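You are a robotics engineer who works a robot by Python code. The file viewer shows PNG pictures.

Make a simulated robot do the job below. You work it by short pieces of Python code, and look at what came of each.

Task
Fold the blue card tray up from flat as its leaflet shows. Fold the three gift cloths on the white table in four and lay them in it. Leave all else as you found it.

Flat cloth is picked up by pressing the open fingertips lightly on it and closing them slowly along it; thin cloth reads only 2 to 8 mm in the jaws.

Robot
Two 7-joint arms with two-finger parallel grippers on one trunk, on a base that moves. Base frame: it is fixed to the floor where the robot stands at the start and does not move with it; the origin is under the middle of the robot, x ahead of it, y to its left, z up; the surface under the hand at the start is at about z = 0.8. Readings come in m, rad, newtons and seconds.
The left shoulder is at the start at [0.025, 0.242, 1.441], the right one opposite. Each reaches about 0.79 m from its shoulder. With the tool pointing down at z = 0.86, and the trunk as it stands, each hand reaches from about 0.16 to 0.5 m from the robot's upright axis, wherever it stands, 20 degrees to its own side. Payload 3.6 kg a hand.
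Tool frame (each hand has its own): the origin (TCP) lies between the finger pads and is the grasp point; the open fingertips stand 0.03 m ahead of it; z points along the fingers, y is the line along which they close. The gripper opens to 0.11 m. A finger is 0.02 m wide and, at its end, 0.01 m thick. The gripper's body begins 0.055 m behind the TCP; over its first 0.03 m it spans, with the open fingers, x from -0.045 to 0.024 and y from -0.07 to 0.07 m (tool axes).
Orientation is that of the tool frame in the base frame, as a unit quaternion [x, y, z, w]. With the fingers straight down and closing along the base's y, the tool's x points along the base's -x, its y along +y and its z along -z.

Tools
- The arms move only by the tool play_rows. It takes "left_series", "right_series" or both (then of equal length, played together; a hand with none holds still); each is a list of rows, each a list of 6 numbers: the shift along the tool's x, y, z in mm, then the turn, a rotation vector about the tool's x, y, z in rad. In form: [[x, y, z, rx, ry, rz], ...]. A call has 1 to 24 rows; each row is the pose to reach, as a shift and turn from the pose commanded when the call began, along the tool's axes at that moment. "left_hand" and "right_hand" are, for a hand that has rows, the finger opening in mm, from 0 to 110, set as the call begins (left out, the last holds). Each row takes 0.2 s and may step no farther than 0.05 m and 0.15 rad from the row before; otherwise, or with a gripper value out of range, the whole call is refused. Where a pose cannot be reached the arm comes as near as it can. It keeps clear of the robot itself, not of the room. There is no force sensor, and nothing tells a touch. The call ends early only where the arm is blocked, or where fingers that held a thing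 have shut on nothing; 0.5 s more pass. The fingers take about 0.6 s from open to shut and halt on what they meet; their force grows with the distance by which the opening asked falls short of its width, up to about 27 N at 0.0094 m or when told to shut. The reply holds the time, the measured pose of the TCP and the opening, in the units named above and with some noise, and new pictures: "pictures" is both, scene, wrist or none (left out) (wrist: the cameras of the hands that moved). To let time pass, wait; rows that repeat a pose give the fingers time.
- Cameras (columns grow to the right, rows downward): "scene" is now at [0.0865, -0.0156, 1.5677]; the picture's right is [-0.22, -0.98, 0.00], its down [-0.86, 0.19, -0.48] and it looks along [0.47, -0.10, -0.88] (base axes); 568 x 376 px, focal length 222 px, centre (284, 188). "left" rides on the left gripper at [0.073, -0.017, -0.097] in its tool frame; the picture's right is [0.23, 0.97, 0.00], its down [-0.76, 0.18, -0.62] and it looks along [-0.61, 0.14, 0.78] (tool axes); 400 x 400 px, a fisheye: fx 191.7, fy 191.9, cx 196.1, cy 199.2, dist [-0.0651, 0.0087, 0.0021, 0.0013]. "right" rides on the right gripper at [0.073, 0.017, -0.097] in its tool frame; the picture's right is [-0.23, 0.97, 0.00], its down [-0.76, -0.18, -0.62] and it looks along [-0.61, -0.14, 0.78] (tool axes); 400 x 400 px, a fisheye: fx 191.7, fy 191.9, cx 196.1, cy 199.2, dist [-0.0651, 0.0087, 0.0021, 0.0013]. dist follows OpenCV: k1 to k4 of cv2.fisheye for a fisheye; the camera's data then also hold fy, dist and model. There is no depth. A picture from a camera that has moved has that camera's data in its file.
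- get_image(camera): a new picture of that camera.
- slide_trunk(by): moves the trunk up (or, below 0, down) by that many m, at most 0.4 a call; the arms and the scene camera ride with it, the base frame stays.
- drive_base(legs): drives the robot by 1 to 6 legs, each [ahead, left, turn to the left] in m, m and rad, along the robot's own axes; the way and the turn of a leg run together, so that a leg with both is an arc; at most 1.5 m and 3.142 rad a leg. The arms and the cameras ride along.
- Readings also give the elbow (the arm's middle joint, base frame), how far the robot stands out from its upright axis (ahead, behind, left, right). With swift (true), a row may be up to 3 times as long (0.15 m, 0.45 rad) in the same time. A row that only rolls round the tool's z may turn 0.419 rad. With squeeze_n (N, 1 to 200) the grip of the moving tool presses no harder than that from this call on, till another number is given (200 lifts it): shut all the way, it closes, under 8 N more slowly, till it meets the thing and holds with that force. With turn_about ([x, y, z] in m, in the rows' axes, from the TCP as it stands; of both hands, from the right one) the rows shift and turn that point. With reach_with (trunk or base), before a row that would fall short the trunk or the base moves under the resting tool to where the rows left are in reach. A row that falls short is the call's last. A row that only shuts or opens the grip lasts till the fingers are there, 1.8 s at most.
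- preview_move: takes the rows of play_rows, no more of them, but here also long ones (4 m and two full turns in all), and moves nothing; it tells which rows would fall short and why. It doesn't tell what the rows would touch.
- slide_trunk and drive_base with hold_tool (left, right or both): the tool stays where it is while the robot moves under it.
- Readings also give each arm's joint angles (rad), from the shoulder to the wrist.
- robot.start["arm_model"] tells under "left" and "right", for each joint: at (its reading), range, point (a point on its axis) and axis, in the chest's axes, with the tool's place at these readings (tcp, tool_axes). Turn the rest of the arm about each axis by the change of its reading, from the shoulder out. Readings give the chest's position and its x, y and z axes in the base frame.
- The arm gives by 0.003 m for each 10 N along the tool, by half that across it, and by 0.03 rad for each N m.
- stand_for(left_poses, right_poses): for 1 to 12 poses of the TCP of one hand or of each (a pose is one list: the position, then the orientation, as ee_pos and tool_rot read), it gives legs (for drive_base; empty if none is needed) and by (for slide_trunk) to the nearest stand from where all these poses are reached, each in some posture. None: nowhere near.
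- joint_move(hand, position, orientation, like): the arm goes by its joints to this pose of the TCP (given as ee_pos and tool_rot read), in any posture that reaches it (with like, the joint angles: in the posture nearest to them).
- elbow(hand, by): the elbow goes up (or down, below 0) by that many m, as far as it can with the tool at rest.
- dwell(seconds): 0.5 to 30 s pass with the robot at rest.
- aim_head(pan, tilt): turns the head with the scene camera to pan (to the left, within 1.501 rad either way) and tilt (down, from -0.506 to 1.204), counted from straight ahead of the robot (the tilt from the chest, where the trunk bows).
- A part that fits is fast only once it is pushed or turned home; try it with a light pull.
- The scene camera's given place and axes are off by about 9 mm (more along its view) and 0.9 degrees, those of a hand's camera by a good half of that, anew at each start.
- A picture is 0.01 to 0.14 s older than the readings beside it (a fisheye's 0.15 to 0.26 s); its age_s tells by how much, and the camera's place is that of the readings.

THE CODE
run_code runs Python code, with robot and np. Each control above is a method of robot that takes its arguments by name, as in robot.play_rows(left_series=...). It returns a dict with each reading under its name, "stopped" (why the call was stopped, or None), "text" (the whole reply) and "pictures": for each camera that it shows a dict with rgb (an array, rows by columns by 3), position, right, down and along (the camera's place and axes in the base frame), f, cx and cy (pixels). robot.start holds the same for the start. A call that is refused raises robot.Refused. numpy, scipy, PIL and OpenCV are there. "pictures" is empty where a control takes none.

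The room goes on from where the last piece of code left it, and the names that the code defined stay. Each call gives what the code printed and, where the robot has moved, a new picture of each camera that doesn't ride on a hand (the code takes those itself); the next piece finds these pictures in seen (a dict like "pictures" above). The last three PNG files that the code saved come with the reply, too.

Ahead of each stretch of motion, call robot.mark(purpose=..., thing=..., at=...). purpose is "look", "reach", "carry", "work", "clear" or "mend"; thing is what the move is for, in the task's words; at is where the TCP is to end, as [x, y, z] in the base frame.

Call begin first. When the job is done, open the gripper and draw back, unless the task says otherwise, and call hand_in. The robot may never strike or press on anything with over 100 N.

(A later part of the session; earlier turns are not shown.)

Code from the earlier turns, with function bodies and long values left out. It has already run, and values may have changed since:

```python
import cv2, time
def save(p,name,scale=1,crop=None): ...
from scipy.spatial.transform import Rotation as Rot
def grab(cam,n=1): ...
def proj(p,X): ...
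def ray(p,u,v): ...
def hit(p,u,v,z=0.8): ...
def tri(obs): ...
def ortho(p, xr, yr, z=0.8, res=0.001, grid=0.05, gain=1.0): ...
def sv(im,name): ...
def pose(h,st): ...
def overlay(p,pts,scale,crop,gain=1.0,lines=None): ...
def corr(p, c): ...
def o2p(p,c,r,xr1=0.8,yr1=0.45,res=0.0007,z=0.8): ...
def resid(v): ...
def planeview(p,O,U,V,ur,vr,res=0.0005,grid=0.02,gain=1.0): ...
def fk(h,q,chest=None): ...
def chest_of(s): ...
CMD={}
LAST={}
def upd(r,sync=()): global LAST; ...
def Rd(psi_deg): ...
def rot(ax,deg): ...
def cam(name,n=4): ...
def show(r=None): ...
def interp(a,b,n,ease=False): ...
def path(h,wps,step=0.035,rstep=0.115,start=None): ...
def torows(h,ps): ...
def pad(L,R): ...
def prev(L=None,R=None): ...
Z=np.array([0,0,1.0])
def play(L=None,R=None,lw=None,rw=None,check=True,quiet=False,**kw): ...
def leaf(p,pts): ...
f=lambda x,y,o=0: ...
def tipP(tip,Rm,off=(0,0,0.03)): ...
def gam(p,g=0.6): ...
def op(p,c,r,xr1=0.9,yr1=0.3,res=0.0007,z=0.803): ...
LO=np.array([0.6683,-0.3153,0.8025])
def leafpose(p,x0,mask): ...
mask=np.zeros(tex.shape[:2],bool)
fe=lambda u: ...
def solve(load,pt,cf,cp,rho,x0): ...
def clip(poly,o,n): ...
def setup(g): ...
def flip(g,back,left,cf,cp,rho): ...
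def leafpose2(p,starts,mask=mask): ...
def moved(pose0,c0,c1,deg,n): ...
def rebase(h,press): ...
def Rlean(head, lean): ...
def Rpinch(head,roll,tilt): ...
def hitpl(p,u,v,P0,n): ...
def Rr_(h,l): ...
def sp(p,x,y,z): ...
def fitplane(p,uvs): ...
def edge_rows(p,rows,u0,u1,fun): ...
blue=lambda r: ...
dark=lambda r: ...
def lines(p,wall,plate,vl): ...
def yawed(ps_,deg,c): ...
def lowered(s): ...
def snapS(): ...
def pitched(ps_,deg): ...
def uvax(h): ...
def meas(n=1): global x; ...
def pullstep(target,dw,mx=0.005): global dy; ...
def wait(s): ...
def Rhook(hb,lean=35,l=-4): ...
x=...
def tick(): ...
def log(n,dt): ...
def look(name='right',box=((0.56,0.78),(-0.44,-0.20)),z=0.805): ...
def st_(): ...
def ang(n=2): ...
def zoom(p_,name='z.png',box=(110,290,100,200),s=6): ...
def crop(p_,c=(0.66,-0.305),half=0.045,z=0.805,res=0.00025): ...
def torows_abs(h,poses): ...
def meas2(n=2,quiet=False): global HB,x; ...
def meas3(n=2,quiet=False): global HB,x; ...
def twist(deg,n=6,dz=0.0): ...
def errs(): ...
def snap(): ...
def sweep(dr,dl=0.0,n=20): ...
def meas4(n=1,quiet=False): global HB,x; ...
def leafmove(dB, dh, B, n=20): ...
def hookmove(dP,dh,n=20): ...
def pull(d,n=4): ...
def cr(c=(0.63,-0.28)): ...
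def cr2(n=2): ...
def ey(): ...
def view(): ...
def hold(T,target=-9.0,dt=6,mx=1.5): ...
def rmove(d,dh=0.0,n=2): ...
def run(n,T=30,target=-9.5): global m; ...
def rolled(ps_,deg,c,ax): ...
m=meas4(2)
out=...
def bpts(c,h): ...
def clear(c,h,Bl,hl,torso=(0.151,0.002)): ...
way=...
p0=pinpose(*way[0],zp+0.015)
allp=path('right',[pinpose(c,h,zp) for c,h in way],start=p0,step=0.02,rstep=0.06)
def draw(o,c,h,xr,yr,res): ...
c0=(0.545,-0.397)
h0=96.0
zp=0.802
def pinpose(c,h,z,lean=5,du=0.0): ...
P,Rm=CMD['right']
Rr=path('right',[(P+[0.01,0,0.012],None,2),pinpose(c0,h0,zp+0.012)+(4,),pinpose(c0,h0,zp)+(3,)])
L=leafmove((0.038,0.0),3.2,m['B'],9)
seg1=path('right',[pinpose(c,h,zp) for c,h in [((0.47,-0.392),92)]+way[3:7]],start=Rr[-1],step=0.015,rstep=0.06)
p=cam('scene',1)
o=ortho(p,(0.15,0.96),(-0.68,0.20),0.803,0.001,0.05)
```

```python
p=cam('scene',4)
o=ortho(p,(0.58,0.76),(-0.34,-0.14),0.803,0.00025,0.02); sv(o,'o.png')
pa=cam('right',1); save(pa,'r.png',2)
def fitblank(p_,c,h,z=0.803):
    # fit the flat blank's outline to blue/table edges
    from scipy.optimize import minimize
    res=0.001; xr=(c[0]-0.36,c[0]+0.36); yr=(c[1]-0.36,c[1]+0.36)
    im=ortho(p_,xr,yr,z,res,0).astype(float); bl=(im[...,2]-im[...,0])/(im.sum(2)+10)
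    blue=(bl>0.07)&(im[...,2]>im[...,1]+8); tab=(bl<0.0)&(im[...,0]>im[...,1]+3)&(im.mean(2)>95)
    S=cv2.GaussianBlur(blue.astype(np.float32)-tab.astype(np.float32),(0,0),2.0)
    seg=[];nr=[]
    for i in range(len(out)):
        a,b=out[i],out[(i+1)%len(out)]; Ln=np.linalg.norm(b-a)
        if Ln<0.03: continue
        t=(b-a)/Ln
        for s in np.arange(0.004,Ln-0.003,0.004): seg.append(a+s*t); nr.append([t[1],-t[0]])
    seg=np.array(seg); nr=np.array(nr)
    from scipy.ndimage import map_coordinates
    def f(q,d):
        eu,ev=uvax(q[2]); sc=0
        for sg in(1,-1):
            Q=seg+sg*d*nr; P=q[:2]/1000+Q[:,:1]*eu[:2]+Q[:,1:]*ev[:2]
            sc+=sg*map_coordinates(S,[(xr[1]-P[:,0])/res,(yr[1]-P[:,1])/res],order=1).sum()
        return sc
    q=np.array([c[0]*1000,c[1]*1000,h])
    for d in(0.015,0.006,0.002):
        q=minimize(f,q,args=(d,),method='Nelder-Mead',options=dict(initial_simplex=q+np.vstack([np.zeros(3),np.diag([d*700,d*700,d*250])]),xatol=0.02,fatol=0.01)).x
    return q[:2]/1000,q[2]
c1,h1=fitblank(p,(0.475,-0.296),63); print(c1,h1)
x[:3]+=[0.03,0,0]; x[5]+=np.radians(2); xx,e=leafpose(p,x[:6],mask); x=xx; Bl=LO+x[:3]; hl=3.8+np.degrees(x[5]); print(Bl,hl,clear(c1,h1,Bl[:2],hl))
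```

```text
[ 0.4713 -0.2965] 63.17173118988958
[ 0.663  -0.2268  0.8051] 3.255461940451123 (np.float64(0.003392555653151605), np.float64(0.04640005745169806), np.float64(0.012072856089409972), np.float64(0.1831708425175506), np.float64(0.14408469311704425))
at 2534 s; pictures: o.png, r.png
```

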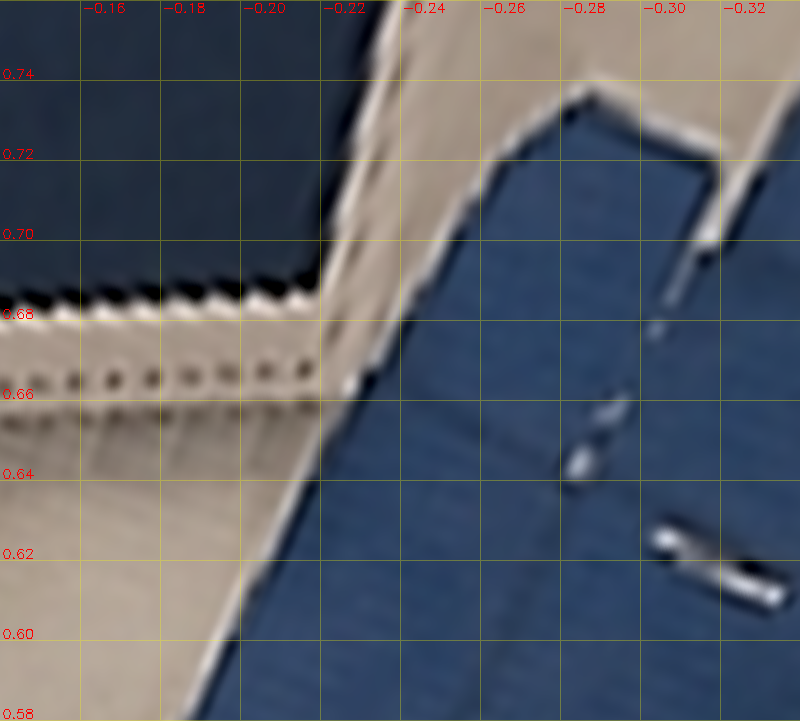

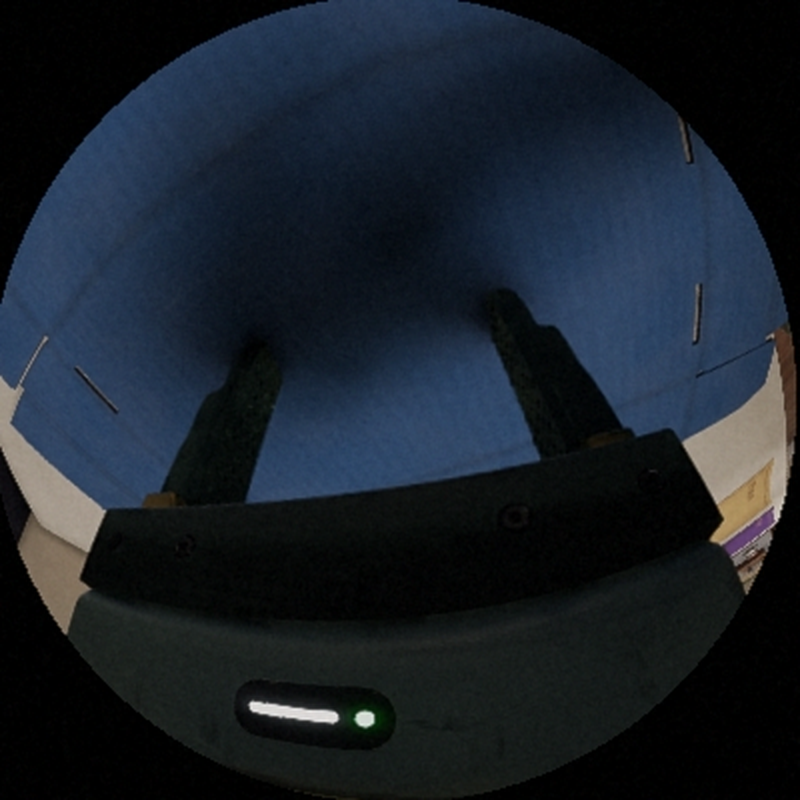

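```python
def drag(c,h,c_to,h_to,dz=0.0,n=None,**kw):
    P,Rm=CMD['right']; n=n or max(3,int(np.ceil(max(np.linalg.norm(np.array(c_to)-c)/0.008,abs(h_to-h)/2.0))))
    Rr=[]
    for k in range(1,n+1):
        q=yawed((P,Rm),(h_to-h)*k/n,np.array([c[0],c[1],0.8])); d=(np.array(c_to)-c)*k/n
        Rr.append((q[0]+[d[0],d[1],dz*min(1,k/2)],q[1]))
    play(None,Rr,quiet=True,**kw); errs()
    p_=cam('scene',1); c2,h2=fitblank(p_,c_to,h_to); print('blank',np.round(c2,4),round(h2,1),'clear',np.round(clear(c2,h2,Bl[:2],hl),3)); return c2,h2,p_
c1,h1,p=drag(c1,h1,(0.467,-0.309),h1-1,dz=-0.0015,rw=104)
c1,h1,p=drag(c1,h1,(0.469,-0.307),52)
o=ortho(p,(0.15,0.96),(-0.68,0.20),0.803,0.001,0.05); sv(draw(o,c1,h1,(0.15,0.96),(-0.68,0.20),0.001),'o.png')
```

```text
L [-0.7  1.2  0.4] yaw -0.002 w 0.0029  R [1.9 2.9 4.8] w 0.1038
blank [ 0.4638 -0.2999] 62.2 clear [0.011 0.042 0.009 0.185 0.136]
   L [-1.1  1.1  0.5] yaw 0.000 w 0.0029  R [0.6 1.8 5.2] w 0.1038
blank [ 0.464  -0.3033] 60.9 clear [0.017 0.036 0.012 0.186 0.136]
at 2536 s; pictures: scene, o.png
```

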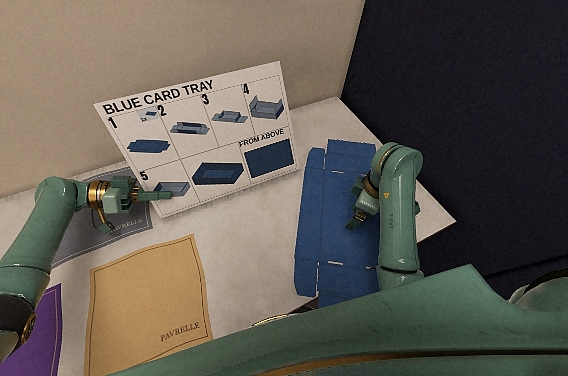

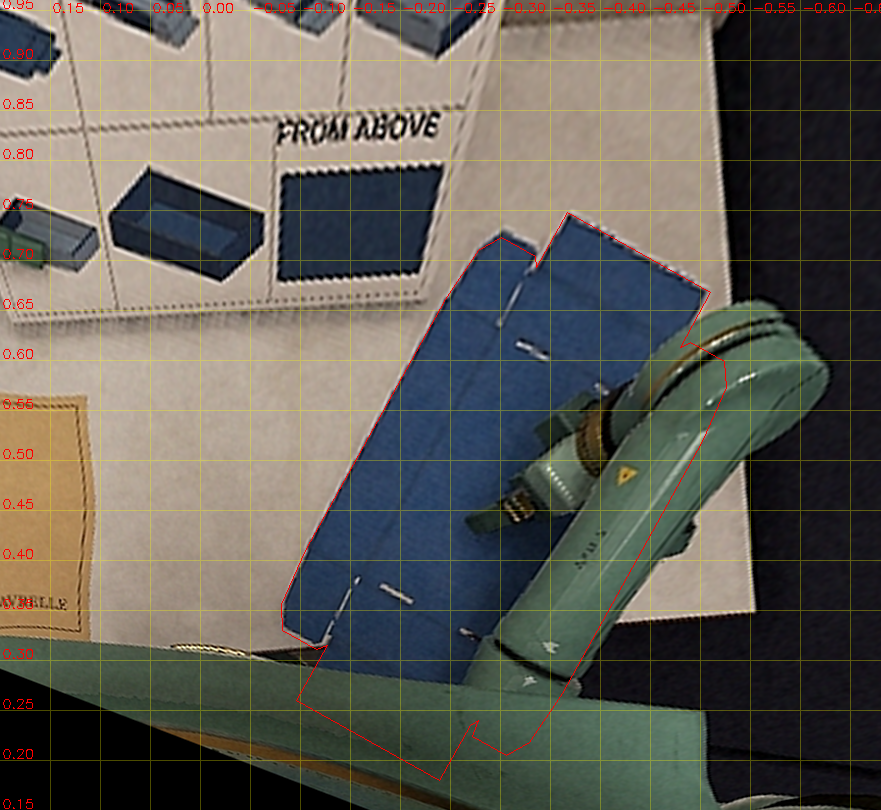

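```python
pl=cam('left',2); pa=cam('right',2)
a=cv2.resize((255*(pl['rgb']/255.)**0.6).astype(np.uint8),None,fx=2,fy=2); b=cv2.resize((255*(pa['rgb']/255.)**0.6).astype(np.uint8),None,fx=2,fy=2)
sv(np.hstack([a,b]),'lr.png')
print(proj(pl,np.array([[0.26,-0.1,0.803],[0.15,0,0.8]])),proj(pa,np.array([[0.26,-0.1,0.803],[0.15,0,0.8]])))
```

```text
[[79.858  31.5986]
 [40.4387  1.3   ]] [[419.5532 123.8983]
 [448.989  116.974 ]]
at 2536 s; pictures: lr.png
```

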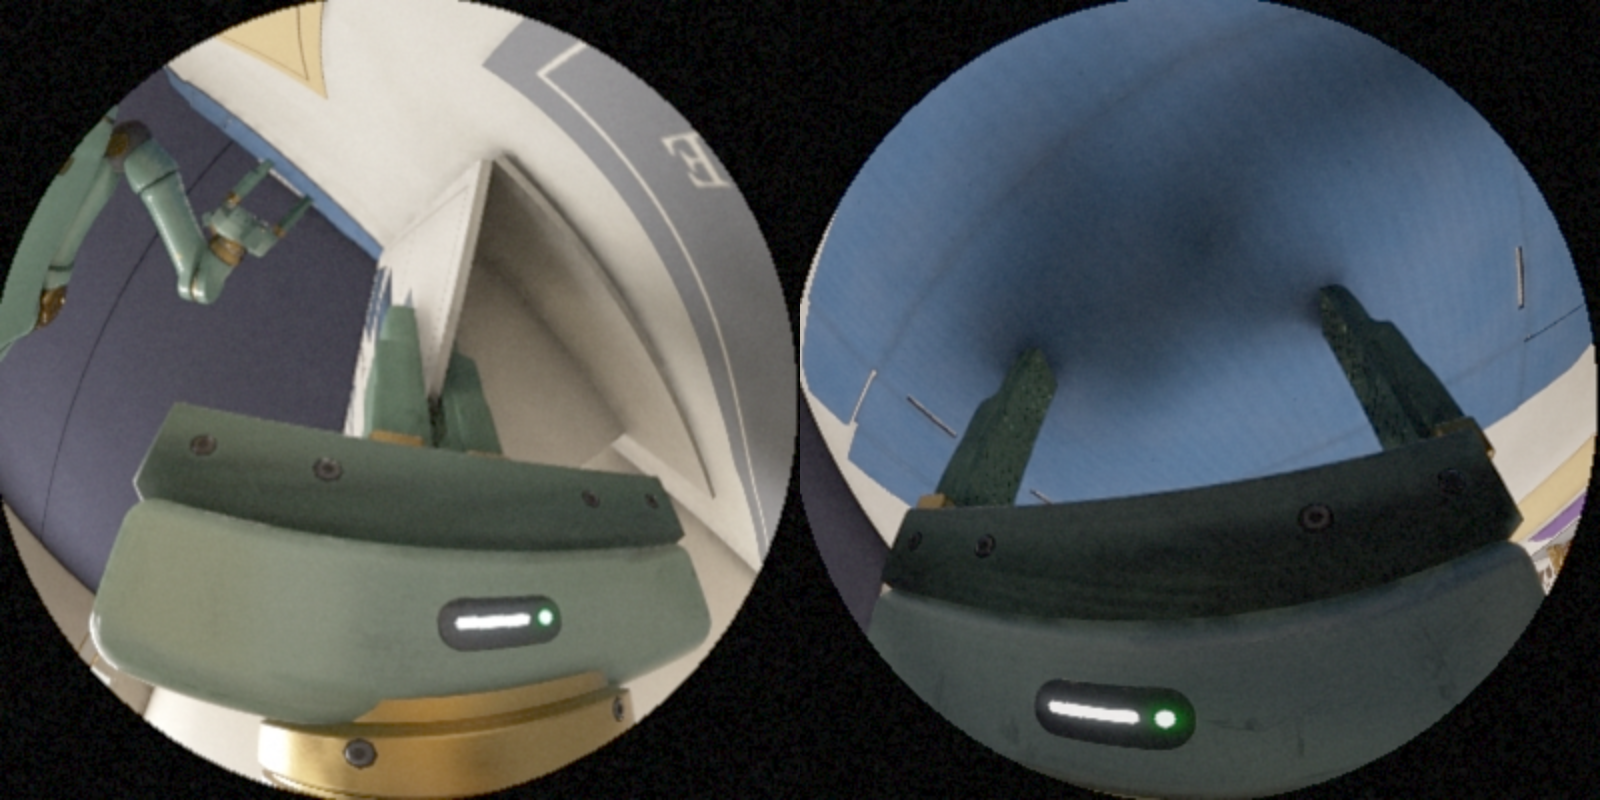

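```python
P,Rm=CMD['right']
robot.mark(purpose='mend',thing='blue card tray',at=list(P+[0,0,0.02]))
q=pinpose(c1,h1,0.822)
play(None,path('right',[(P+[0,0,0.012],None,2),q]),quiet=True)
def arcleg(to):
    b=LAST['robot x, y, heading']; th=to[2]-b[2]; dx,dy=to[0]-b[0],to[1]-b[1]; h0=b[2]
    a0=dx*np.cos(h0)+dy*np.sin(h0); l0=-dx*np.sin(h0)+dy*np.cos(h0)
    if abs(th)<1e-4: return [a0,l0,0.0]
    s_=np.sin(th)/th; c_=(1-np.cos(th))/th
    a_,l_=np.linalg.solve([[s_,-c_],[c_,s_]],[a0,l0]); return [float(a_),float(l_),float(th)]
r=robot.drive_base(legs=[arcleg((0.085,0.075,-0.40))],hold_tool='both'); upd(r); print(r['stopped']); show(); upd(r,('left','right'))
r=robot.aim_head(pan=-0.05,tilt=0.98); upd(r)
p=cam('scene',2); c1,h1=fitblank(p,c1,h1); print(c1,h1)
xx,e=leafpose(p,x[:6],mask); x=xx; Bl=LO+x[:3]; hl=3.8+np.degrees(x[5]); print(Bl,hl)
o=ortho(p,(0.10,0.96),(-0.68,0.20),0.803,0.001,0.05); sv(draw(o,c1,h1,(0.10,0.96),(-0.68,0.20),0.001),'o.png')
```

```text
None
left [0.6722 0.1688 0.8641] err mm [ 0.9  0.2 -0. ] rot err [-0.006  0.005  0.005] w 0.0029 elbow [0.4211, 0.3851, 1.0039] q [0.518, 0.609, -0.202, 0.956, 2.468, -1.752, -0.635]
right [ 0.4646 -0.3058  0.8519] err mm [ 1.8 -0.2  0. ] rot err [ 0.003  0.003 -0.002] w 0.104 elbow [0.1971, -0.2201, 0.96] q [0.548, -0.04, -0.021, 1.518, 2.197, 2.534, 0.73]
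t 2540.9 stopped None base [0.0849, 0.0787, -0.4] out [0.56, 0.32, 0.54, 0.31] chest [0.1235, 0.0608, 1.2324]
[ 0.4662 -0.3064] 60.54838559233734
[ 0.6647 -0.228   0.8054] 3.3736796367908126
at 2542 s; pictures: scene, o.png
```

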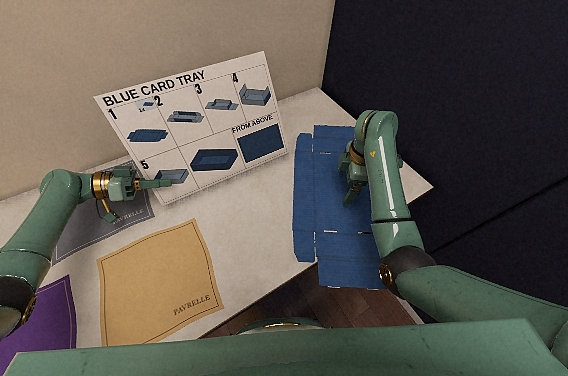

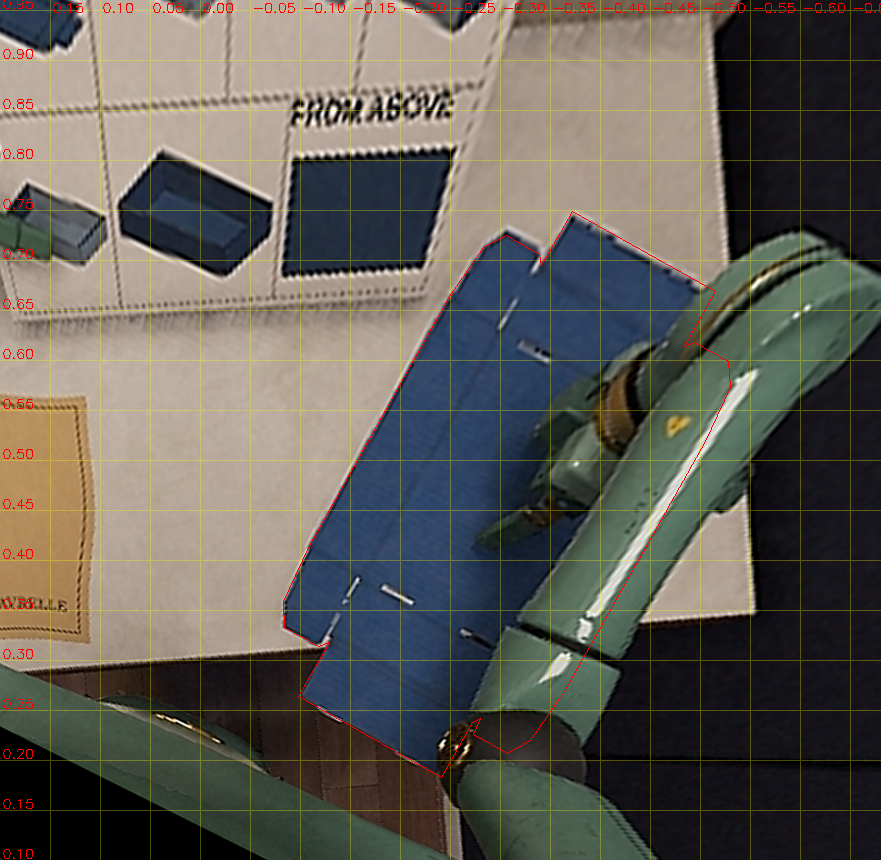

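```python
robot.mark(purpose='carry',thing='blue card tray',at=[0.452,-0.208,0.833])
q=pinpose(c1,h1,0.8015); play(None,path('right',[q+(4,)]),quiet=True); errs()
import functools
clear0=clear; clear=lambda c,h,B_,hl_: clear0(c,h,B_,hl_,torso=tuple(LAST['robot x, y, heading'][:2]))
c1,h1,p=drag(c1,h1,(0.466,-0.298),48)
```

```text
L [-1.2  0.8  0. ] yaw -0.002 w 0.0029  R [-0.3  1.2  4.8] w 0.104
   L [-0.6  0.4 -0.2] yaw -0.002 w 0.0029  R [ 0.4 -1.4  5.1] w 0.1037
blank [ 0.4684 -0.2996] 58.3 clear [0.017 0.034 0.114 0.177 0.141]
at 2545 s; pictures: scene
```

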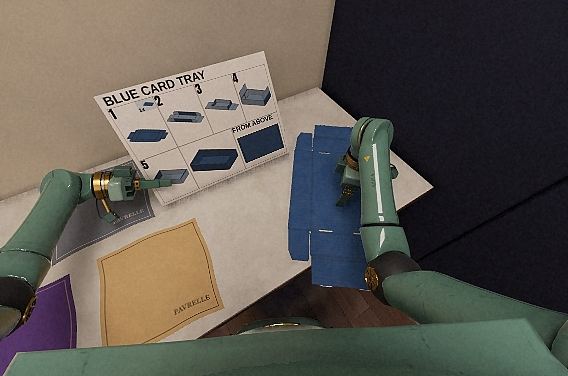

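```python
def Rv(az,tilt=0.0,tdir=180.0):
    # tool down, camera toward azimuth az; body leaned by tilt toward azimuth tdir
    a=np.radians(az); R0=np.array([[np.cos(a),np.sin(a),0],[np.sin(a),-np.cos(a),0],[0,0,-1.0]]).T
    t=np.radians(tdir); return rot([-np.sin(t),np.cos(t),0],tilt)@R0
lu,lv=uvax(hl); P,Rm=CMD['left']
eu,ev=uvax(h1); tipL=np.r_[c1,0.803]-0.175*eu+0.112*ev; print(tipL)
RLp=Rv(100,8,100)
Pl=tipP(tipL+[0,0,0.02],RLp)
L=path('left',[(P-0.065*lu+[0,0,0.012],None,4),(P-0.075*lu+[-0.07,0,0.06],None,3),(np.array([0.47,0.09,0.93]),Rv(100,30,90)),(Pl,RLp)])
print(len(L),prev(L,None))
robot.mark(purpose='clear',thing='leaflet',at=list(L[6][0]))
play([CMD['left']]*2+L[:4],path('right',[(CMD['right'][0]+[0,0,0.003],None,1)]),lw=24,quiet=True); errs()
robot.mark(purpose='reach',thing='blue card tray',at=list(Pl))
play(L[4:],None,lw=10)
p=cam('scene',1); o=ortho(p,(0.10,0.96),(-0.68,0.20),0.803,0.001,0.05); sv(draw(o,c1,h1,(0.10,0.96),(-0.68,0.20),0.001),'o.png')
```

```text
[ 0.3783 -0.1124  0.803 ]
21 every row is in reach
   L [-0.9 -0.2 -0.4] yaw -0.001 w 0.0239  R [-0.4 -0.4  2.2] w 0.1038
left [ 0.3763 -0.1089  0.8521] err mm [-1.2 -0.6 -0.6] rot err [ 0.002 -0.003 -0.001] w 0.0097 elbow [0.3849, 0.1957, 0.9671] q [0.644, 0.04, -1.141, 1.756, 1.285, -2.231, 1.061]
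right [ 0.4637 -0.3     0.8366] err mm [-0.6 -0.1  2.2] rot err [ 0.001 -0.     0.002] w 0.1038 elbow [0.2, -0.1893, 0.958] q [0.518, -0.145, 0.079, 1.51, 2.138, 2.412, 0.937]
t 2551.0 stopped None base [0.0849, 0.0787, -0.4] out [0.56, 0.32, 0.31, 0.3] chest [0.122, 0.0607, 1.2323]
at 2551 s; pictures: scene, o.png
```

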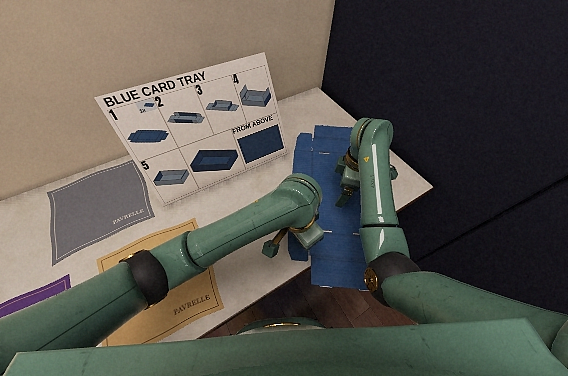

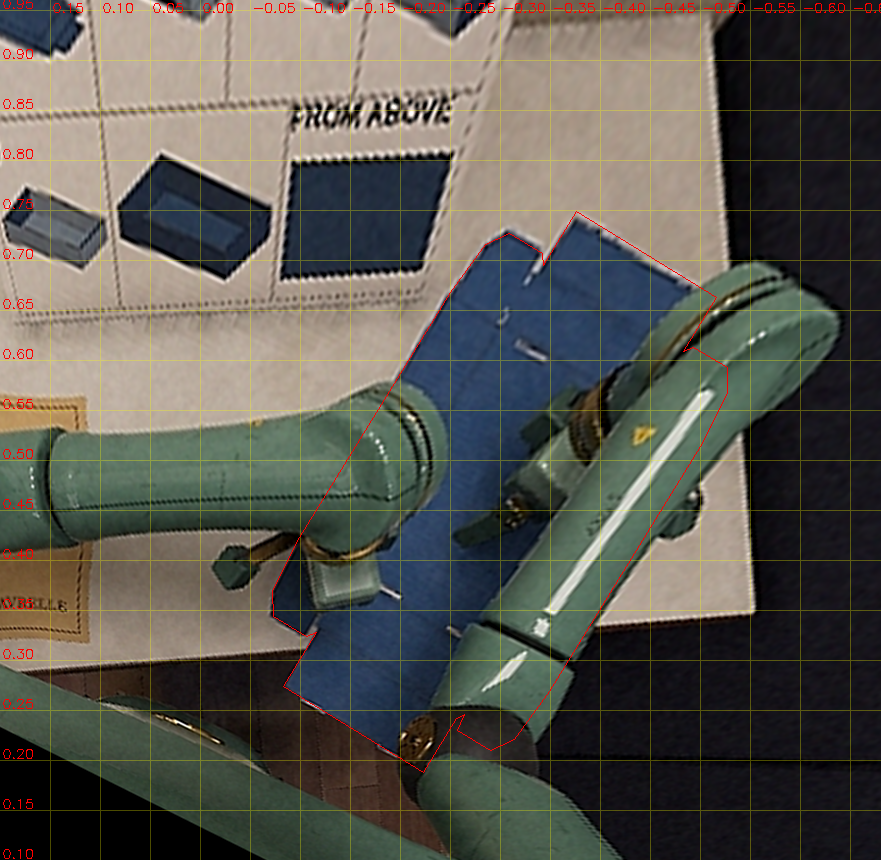

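```python
robot.mark(purpose='carry',thing='blue card tray',at=[0.55,-0.02,0.832])
play(path('left',[(tipP(tipL+[0,0,-0.001],RLp),RLp,4)]),None,quiet=True); errs()
e=(pose('left',LAST)[0]-CMD['left'][0])[2]
if e<0.003: play(path('left',[(CMD['left'][0]+[0,0,-(0.0035-max(e,0))],None,2)]),None,quiet=True); errs()
def drag2(c,h,wps):
    cur=(np.array(c),h); L=[];Rr=[]; L0=CMD['left']; R0=CMD['right']
    for c2,h2 in wps:
        c2=np.array(c2); n=max(1,int(np.ceil(max(np.linalg.norm(c2-cur[0])/0.01,abs(h2-cur[1])/2.5))))
        for k in range(1,n+1):
            cc=cur[0]+(c2-cur[0])*k/n; hh=cur[1]+(h2-cur[1])*k/n; d=np.r_[cc-c,0]
            for X0,X in((L0,L),(R0,Rr)):
                q=yawed(X0,hh-h,np.r_[c,0.8]); X.append((q[0]+d,q[1]))
        cur=(c2,h2)
    play(L,Rr,quiet=True); errs()
    p_=cam('scene',1); c2,h2=fitblank(p_,*cur); print('blank',np.round(c2,4),round(h2,1),'clear',np.round(clear(c2,h2,Bl[:2],hl),3)); return c2,h2,p_
c1,h1,p=drag2(c1,h1,[((0.472,-0.294),50),((0.483,-0.276),40)])
o=ortho(p,(0.10,0.96),(-0.68,0.20),0.803,0.001,0.05); sv(draw(o,c1,h1,(0.10,0.96),(-0.68,0.20),0.001),'o.png')
```

```text
L [-0.9 -1.2  2.6] yaw 0.000 w 0.0098  R [-0.6 -0.1  2.2] w 0.1038
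   L [-0.9 -1.2  3.4] yaw 0.000 w 0.0098  R [-0.6 -0.1  2.2] w 0.1038
   L [-2.5 -1.9  2.6] yaw -0.001 w 0.01  R [-1.1 -0.3  1.9] w 0.104
blank [ 0.4888 -0.2759] 47.4 clear [0.008 0.032 0.123 0.132 0.163]
at 2555 s; pictures: scene, o.png
```

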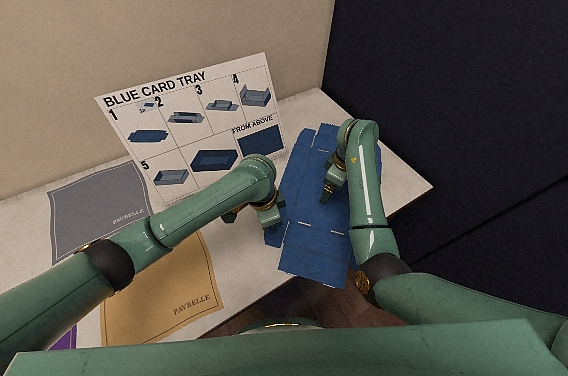

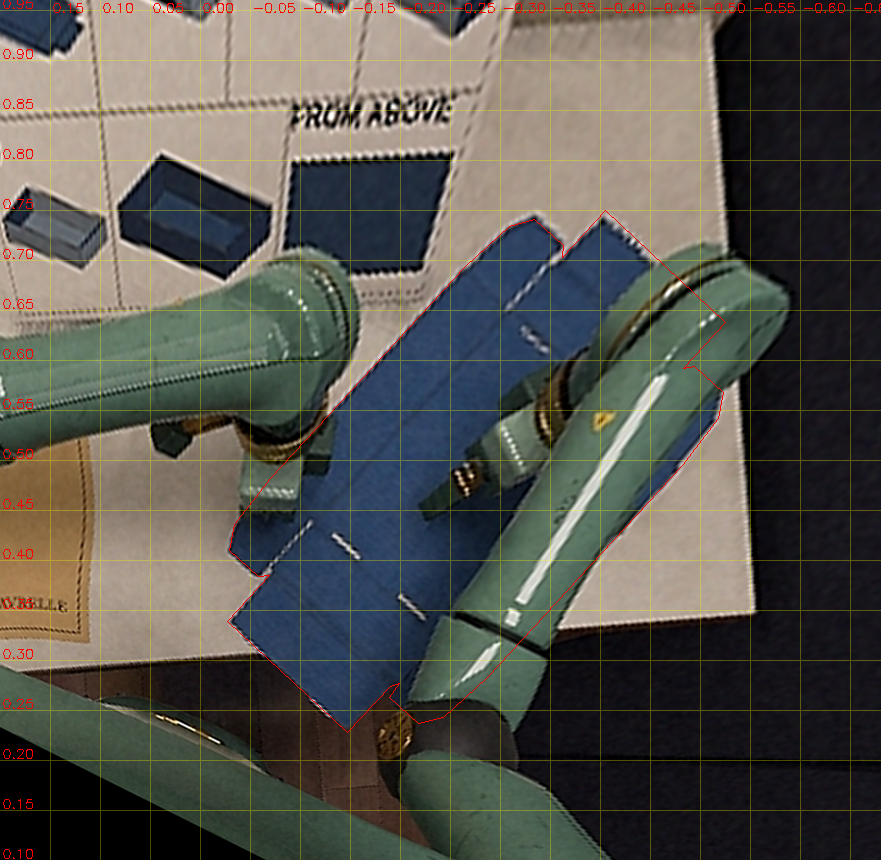

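```python
eu,ev=uvax(h1); tipL=np.r_[c1,0.803]-0.182*eu+0.110*ev
P,Rm=CMD['left']; Pn=tipP(tipL,Rm); Pn[2]=P[2]-0.0032
play(path('left',[(P+[0,0,0.009],None,2),(Pn+[0,0,0.012],None,2),(Pn,None,3)]),None,quiet=True); errs()
c1,h1,p=drag2(c1,h1,[((0.481,-0.279),42),((0.484,-0.268),33)])
```

```text
L [-0.6 -1.3  5.8] yaw -0.003 w 0.0098  R [-1.1 -0.1  1.9] w 0.1038
   L [-3.5 -3.4  5.6] yaw 0.001 w 0.0098  R [-1.8  0.   2. ] w 0.104
blank [ 0.4919 -0.2697] 38.1 clear [0.015 0.021 0.112 0.104 0.167]
at 2558 s; pictures: scene
```

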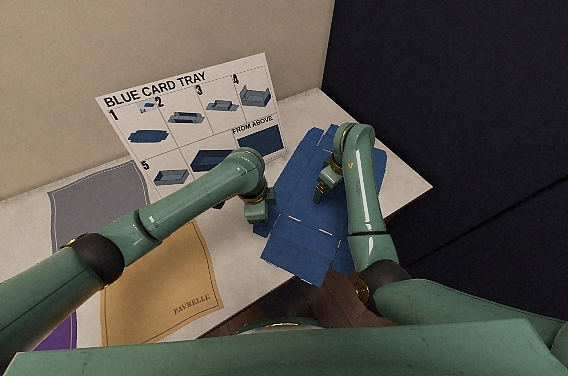

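```python
c1,h1,p=drag2(c1,h1,[((0.480,-0.262),30),((0.472,-0.248),21)])
o=ortho(p,(0.10,0.96),(-0.68,0.20),0.803,0.001,0.05); sv(draw(o,c1,h1,(0.10,0.96),(-0.68,0.20),0.001),'o.png')
def inblank(h):
    P,Rm=pose(h,LAST); t=P+Rm[:,2]*0.03; eu,ev=uvax(h1); d=t-np.r_[c1,0]; return np.round([d@eu*1000,d@ev*1000])
print(inblank('left'),inblank('right')); show()
```

```text
L [-3.4 -3.2  5.4] yaw 0.001 w 0.0099  R [-1.3 -0.1  1.7] w 0.104
blank [ 0.4855 -0.2526] 26.4 clear [0.025 0.026 0.1   0.071 0.162]
[-174.  122.] [-25. -18.]
left [ 0.5201 -0.0389  0.833 ] err mm [-3.4 -3.2  5.4] rot err [-0.003  0.005  0.001] w 0.0099 elbow [0.455, 0.259, 1.0089] q [0.817, 0.307, -1.026, 1.538, 1.501, -1.951, -0.274]
right [ 0.4557 -0.2383  0.8361] err mm [-1.3 -0.1  1.7] rot err [ 0.001 -0.001 -0.003] w 0.104 elbow [0.172, -0.1651, 0.9441] q [0.393, -0.159, -0.127, 1.655, 2.142, 2.386, 2.004]
t 2560.2 stopped None base [0.0849, 0.0787, -0.4] out [0.51, 0.32, 0.39, 0.3] chest [0.1209, 0.0607, 1.233]
at 2560 s; pictures: scene, o.png
```

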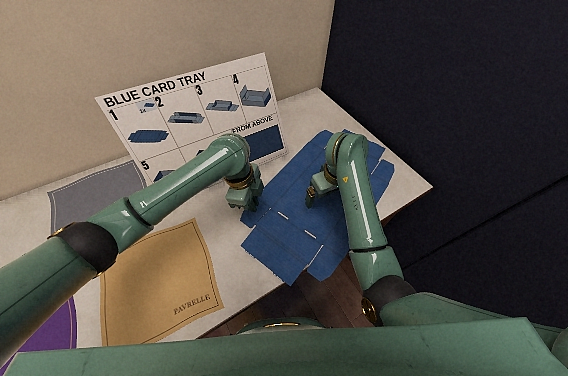

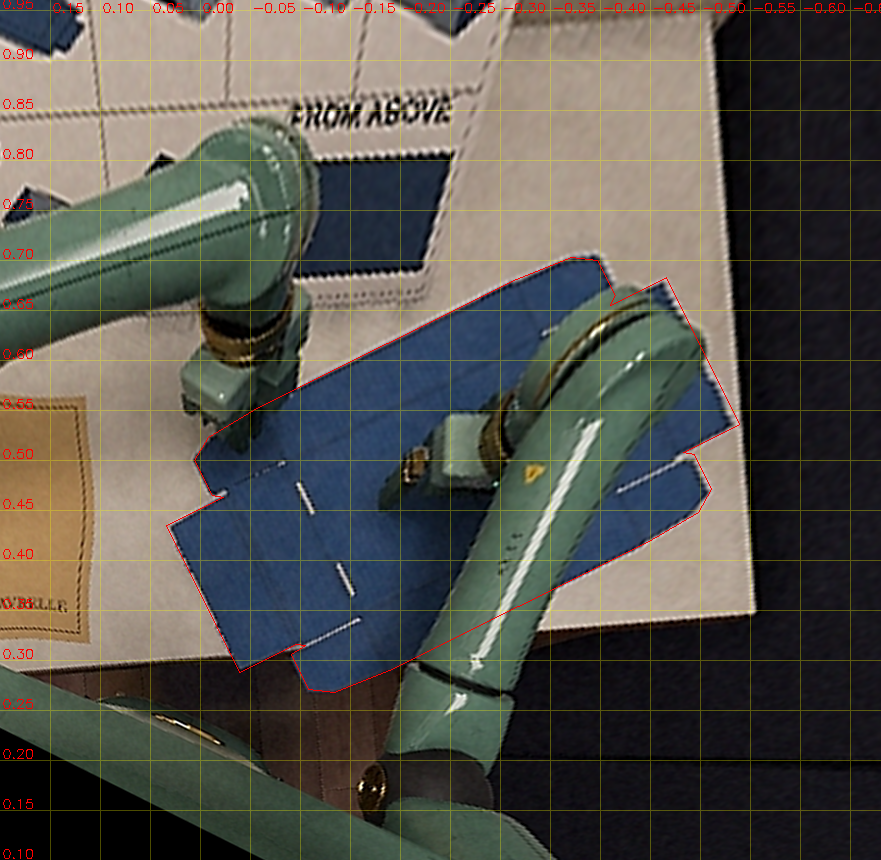

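```python
c1,h1,p=drag2(c1,h1,[((0.455,-0.222),10)])
print(inblank('left'),inblank('right'))
dh=(4.5-h1)*1.3; ct=np.array([0.450,-0.206]); 
c1,h1,p=drag2(c1,h1,[(ct+[0.0007*dh,0],h1+dh)])
o=ortho(p,(0.10,0.96),(-0.68,0.20),0.803,0.001,0.05); sv(draw(o,c1,h1,(0.10,0.96),(-0.68,0.20),0.001),'o.png')
print(inblank('left'),inblank('right')); show()
```

```text
L [-2.8 -3.1  5.1] yaw -0.003 w 0.0098  R [-1.9 -0.1  1. ] w 0.104
blank [ 0.4687 -0.2305] 14.5 clear [0.043 0.05  0.103 0.045 0.147]
[-175.  125.] [-38. -28.]
   L [-1.8 -2.1  5.1] yaw 0.005 w 0.0098  R [-1.4 -0.3  0.8] w 0.104
blank [ 0.463  -0.2197] 8.2 clear [0.052 0.067 0.104 0.037 0.142]
[-176.  127.] [-57. -43.]
left [ 0.5672 -0.0263  0.8327] err mm [-1.8 -2.1  5.1] rot err [-0.001  0.001  0.005] w 0.0098 elbow [0.4711, 0.2451, 1.0262] q [0.902, 0.286, -1.005, 1.333, 1.58, -1.981, -0.908]
right [ 0.4103 -0.1683  0.8352] err mm [-1.4 -0.3  0.8] rot err [ 0.002 -0.005  0.001] w 0.104 elbow [0.124, -0.1599, 0.9271] q [0.243, -0.089, -0.401, 1.857, 2.066, 2.515, 2.667]
t 2564.1 stopped None base [0.0849, 0.0787, -0.4] out [0.56, 0.32, 0.38, 0.3] chest [0.1209, 0.0609, 1.2324]
at 2564 s; pictures: scene, o.png
```

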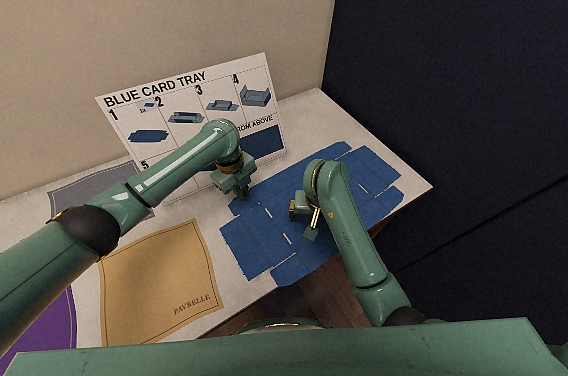

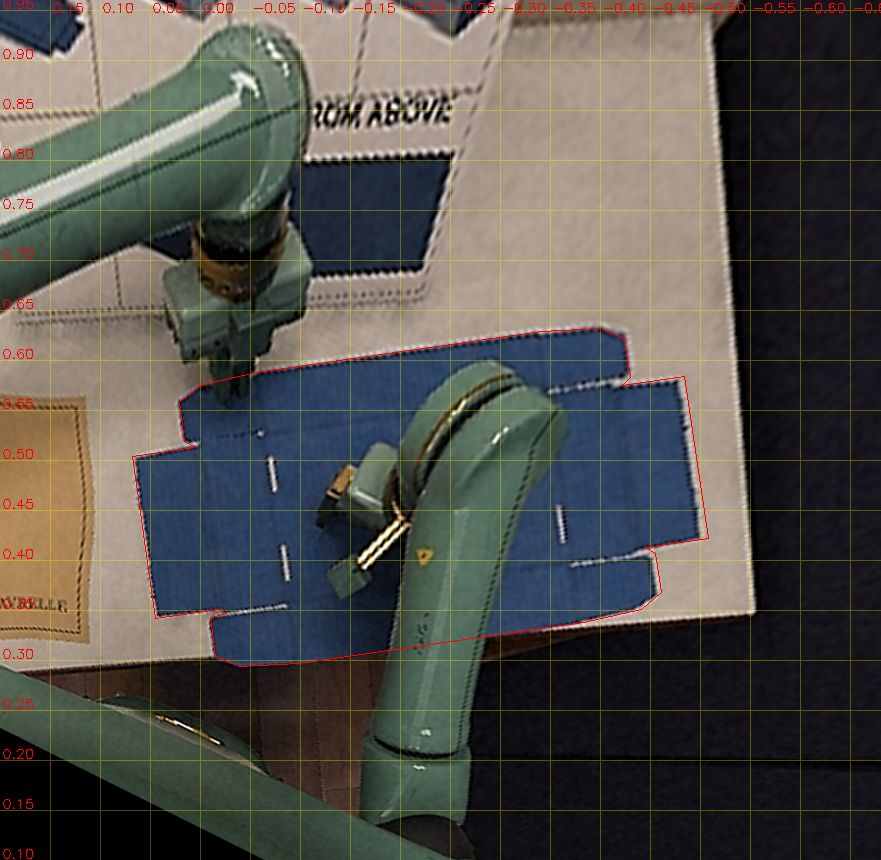

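```python
RLF=np.array([[-0.4934,0.8542,-0.1639],[0.3537,0.0249,-0.935],[-0.7946,-0.5193,-0.3144]]); RLF=Rot.from_matrix(RLF).as_matrix()
Rg=rot(Z,3.4-1.67)@RLF; lu,lv=uvax(3.4)
Pg=np.array([0.6722,0.1688,0.8625])+0.012*lu
P,Rm=CMD['left']
Pa=Pg-0.082*lu
L=path('left',[(P+[-0.01,0,0.035],None,2),(np.array([0.53,0.12,0.93]),Rv(85,30,90)),(Pa+[-0.06,0,0.055],Rg),(Pa+[0,0,0.006],Rg,3)])
P2,Rm2=CMD['right']
Rr=path('right',[(P2+[0,0,0.03],None,2),(np.array([0.40,-0.27,0.90]),Rhook(45,5,0),12)])
print(len(L),prev(L,Rr))
robot.mark(purpose='reach',thing='leaflet',at=list(Pg))
play(L,Rr,lw=26,quiet=True); errs()
p=cam('scene',2); xx,e=leafpose(p,x[:6],mask); x=xx; Bl=LO+x[:3]; hl=3.8+np.degrees(x[5]); print(Bl,hl,e)
pl=cam('left',1); save(pl,'l.png',2)
```

```text
25 every row is in reach
   L [-0.1 -0.6 -0.9] yaw -0.003 w 0.0259  R [-0.9 -0.3  0.5] w 0.104
[ 0.6649 -0.2273  0.802 ] 3.4462178614989005 7.851329230104396
at 2571 s; pictures: scene, l.png
```

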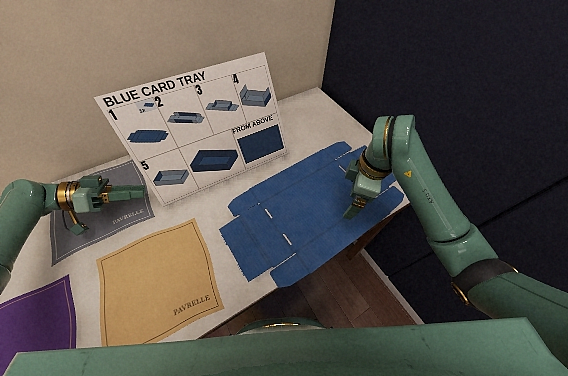

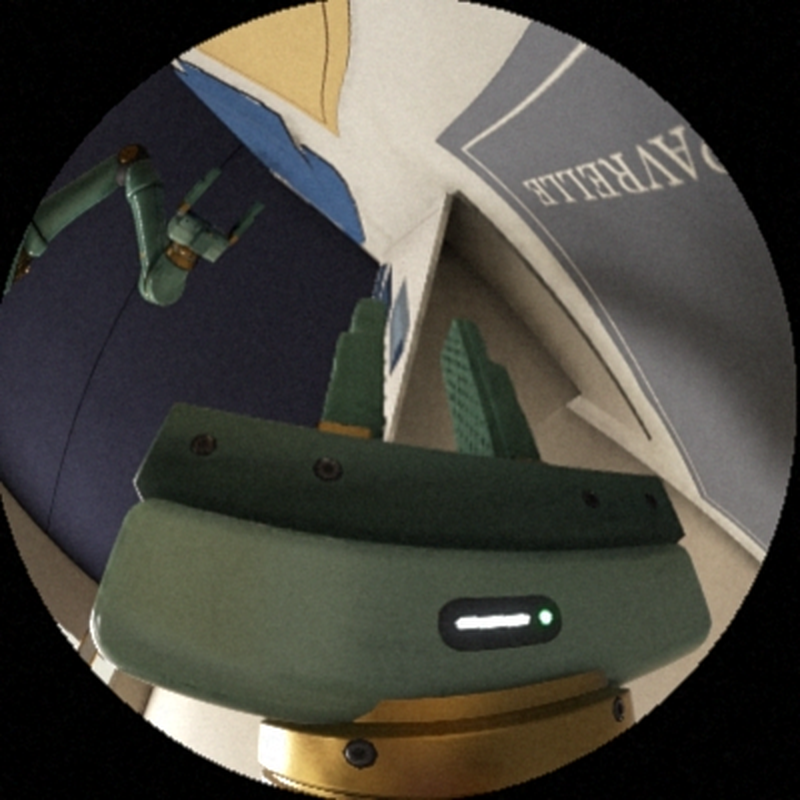

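```python
play(path('left',[(Pg,Rg,5)]),None,quiet=True); errs()
play([CMD['left']]*3,None,lw=0,quiet=True); errs()
dB=np.array([0.6683,-0.3153])-Bl[:2]
robot.mark(purpose='carry',thing='leaflet',at=list(CMD['left'][0]+np.r_[dB,0]))
play(leafmove(dB,0.35,Bl,12),None,quiet=True); errs()
x[:2]+=dB
p=cam('scene',2); xx,e=leafpose(p,x[:6],mask); x=xx; Bl=LO+x[:3]; hl=3.8+np.degrees(x[5]); print(Bl,hl,e)
c1,h1=fitblank(p,c1,h1); print(c1,h1,clear(c1,h1,Bl[:2],hl))
```

```text
L [-0.4 -1.  -0.2] yaw -0.003 w 0.0259  R [-1.  -0.5  0.4] w 0.104
   L [-0.  -0.9 -0.7] yaw -0.004 w 0.0029  R [-1.1 -0.4  0.4] w 0.104
   L [ 0.  -0.6 -0.1] yaw 0.002 w 0.0029  R [-1.  -0.2  0.5] w 0.104
[ 0.67   -0.3139  0.8025] 3.9433420745079912 8.488847742894603
[ 0.4626 -0.2197] 8.22051778863882 (np.float64(0.04477139581300114), np.float64(0.06680115806682085), np.float64(0.10316973724813366), np.float64(0.03686799035889139), np.float64(0.14139128002076395))
at 2576 s; pictures: scene
```

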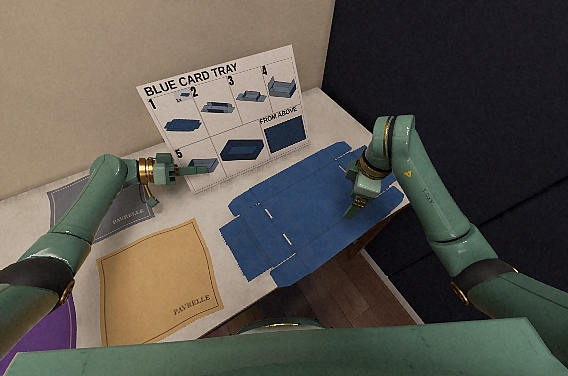

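```python
lu,lv=uvax(hl); P,Rm=CMD['left']
robot.mark(purpose='clear',thing='leaflet',at=[0.42,0.12,0.93])
L=[CMD['left']]*2+path('left',[(P-0.075*lu+[0,0,0.010],None,4),(P-0.085*lu+[-0.07,0,0.06],None,3),(np.array([0.42,0.12,0.93]),Rv(75,15,75))])
Rr=path('right',[(np.array([0.30,-0.25,0.93]),Rv(-112,10,-112),len(L))])
print(len(L),prev(L,Rr))
play(L[:6],Rr[:6],lw=24,quiet=True); play(L[6:],Rr[6:],lw=90,rw=20,quiet=True); errs()
robot.mark(purpose='reach',thing='blue card tray',at=[0.46,-0.27,0.84])
r=robot.slide_trunk(by=0.08); upd(r,('left','right'))
r=robot.drive_base(legs=[arcleg((0.075,-0.085,-0.16))]); upd(r,('left','right')); print(r['stopped'])
r=robot.aim_head(pan=-0.15,tilt=1.05); upd(r,('left','right')); show()
p=cam('scene',3); c1,h1=fitblank(p,c1,h1); print(c1,h1)
xx,e=leafpose(p,x[:6],mask); x=xx; Bl=LO+x[:3]; hl=3.8+np.degrees(x[5]); print(Bl,hl,e)
o=ortho(p,(0.20,0.80),(-0.62,0.20),0.803,0.0008,0.05); sv(draw(o,c1,h1,(0.20,0.80),(-0.62,0.20),0.0008),'o.png')
```

```text
20 every row is in reach
   L [-0.4 -0.9 -0.1] yaw 0.002 w 0.09  R [-1.3  0.3  0.3] w 0.0199
None
left [0.3905 0.0326 1.0094] err mm [0. 0. 0.] rot err [0. 0. 0.] w 0.09 elbow [0.3359, 0.3659, 1.182] q [0.831, 1.002, -1.187, 2.407, 1.611, -1.676, 0.374]
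right [ 0.3589 -0.3548  1.0102] err mm [0. 0. 0.] rot err [0. 0. 0.] w 0.0199 elbow [0.13, -0.5001, 1.052] q [0.258, 0.552, -0.309, 2.279, 2.74, 2.847, 1.066]
t 2585.6 stopped None base [0.0783, -0.0881, -0.163] out [0.38, 0.31, 0.56, 0.47] chest [0.097, -0.0911, 1.3122]
[ 0.4627 -0.2208] 8.204595360955938
[ 0.6707 -0.3149  0.8019] 4.321552358400617 7.598364768106428
at 2586 s; pictures: scene, o.png
```

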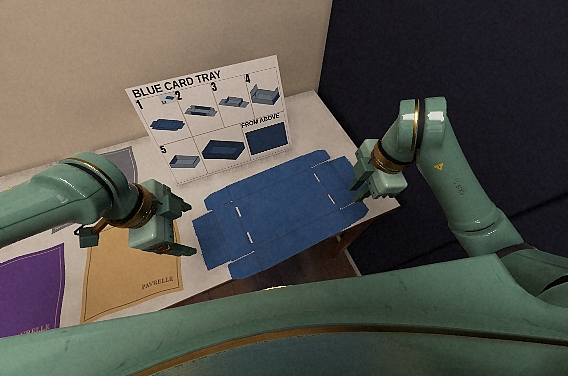

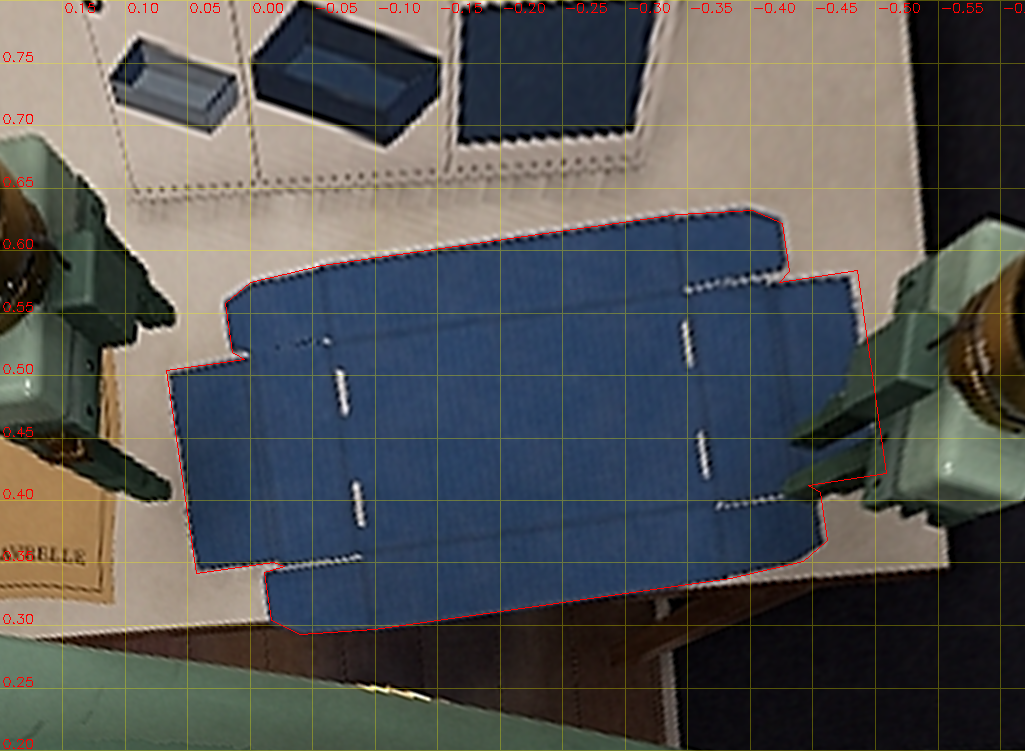

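```python
ZT={'left':0.8000,'right':0.8030}
def W(u,v,z,h='left'):
    eu,ev=uvax(h1); return np.r_[c1,ZT[h]]+(u*eu+v*ev+z*Z)/1000
def UV(P,h='left'):
    eu,ev=uvax(h1); d=np.array(P)-np.r_[c1,ZT[h]]; return np.round(np.array([d@eu,d@ev,d[2]])*1000,1)
def Rt(az,lean_u=0.0,lean_v=0.0):
    # az relative to +v (90 = -u side, -90 = +u side); body leaned toward +u / +v by the given angles
    eu,ev=uvax(h1); return rot(ev,lean_u)@rot(eu,-lean_v)@Rv(h1+az)
print(Rt(90,-12,-6)[:,2]@np.array([uvax(h1)[0],uvax(h1)[1],Z]).T)
def padP(h,Q,Rm,w,side):
    # TCP that puts the tip edge of the pad (finger on the given world side) at Q; w in mm
    s=np.sign(Rm[:,1]@side); return Q-Rm@np.array([0,s*w/2000,0.03])
eu,ev=uvax(h1)
RR=Rt(-90,12,-8); Ppin=tipP(W(75,-15,2,'right'),RR)
RL=Rt(90,-12,-6); wL=96
Ph=padP('left',W(-65,-156,22),RL,wL,-ev)
Rr=path('right',[(Ppin+[0,0,0.06],RR),(Ppin+[0,0,0.010],RR,3)]); L=path('left',[(Ph+[0,0.03,0.06],RL),(Ph,RL,3)])
print(len(L),len(Rr),prev(L,Rr))
r=robot.elbow(hand='right',by=-0.04); upd(r); print(r['right_elbow'],r['stands out'])
robot.mark(purpose='reach',thing='blue card tray',at=list(Ph))
play(L,Rr,lw=wL,rw=6)
pl=cam('left',2); save(pl,'l.png',2)
```

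```text
[ 0.2068  0.1045 -0.9728]
9 8 every row is in reach
[0.13, -0.5001, 1.052] [0.38, 0.31, 0.56, 0.47]
left [ 0.3415 -0.1647  0.8559] err mm [-0.6  0.5 -0.2] rot err [ 0.003 -0.    -0.004] w 0.096 elbow [0.3371, 0.1589, 1.056] q [0.656, 0.236, -1.522, 1.812, 0.979, -1.723, 0.815]
right [ 0.4547 -0.3033  0.844 ] err mm [-0.6  0.6 -0.1] rot err [ 0.004 -0.002 -0.   ] w 0.0059 elbow [0.1469, -0.3141, 1.006] q [0.18, -0.093, -0.047, 1.621, 2.613, 2.039, 0.668]
t 2588.4 stopped None base [0.0783, -0.0881, -0.163] out [0.46, 0.31, 0.34, 0.3] chest [0.097, -0.0909, 1.3121]
at 2588 s; pictures: scene, l.png
```

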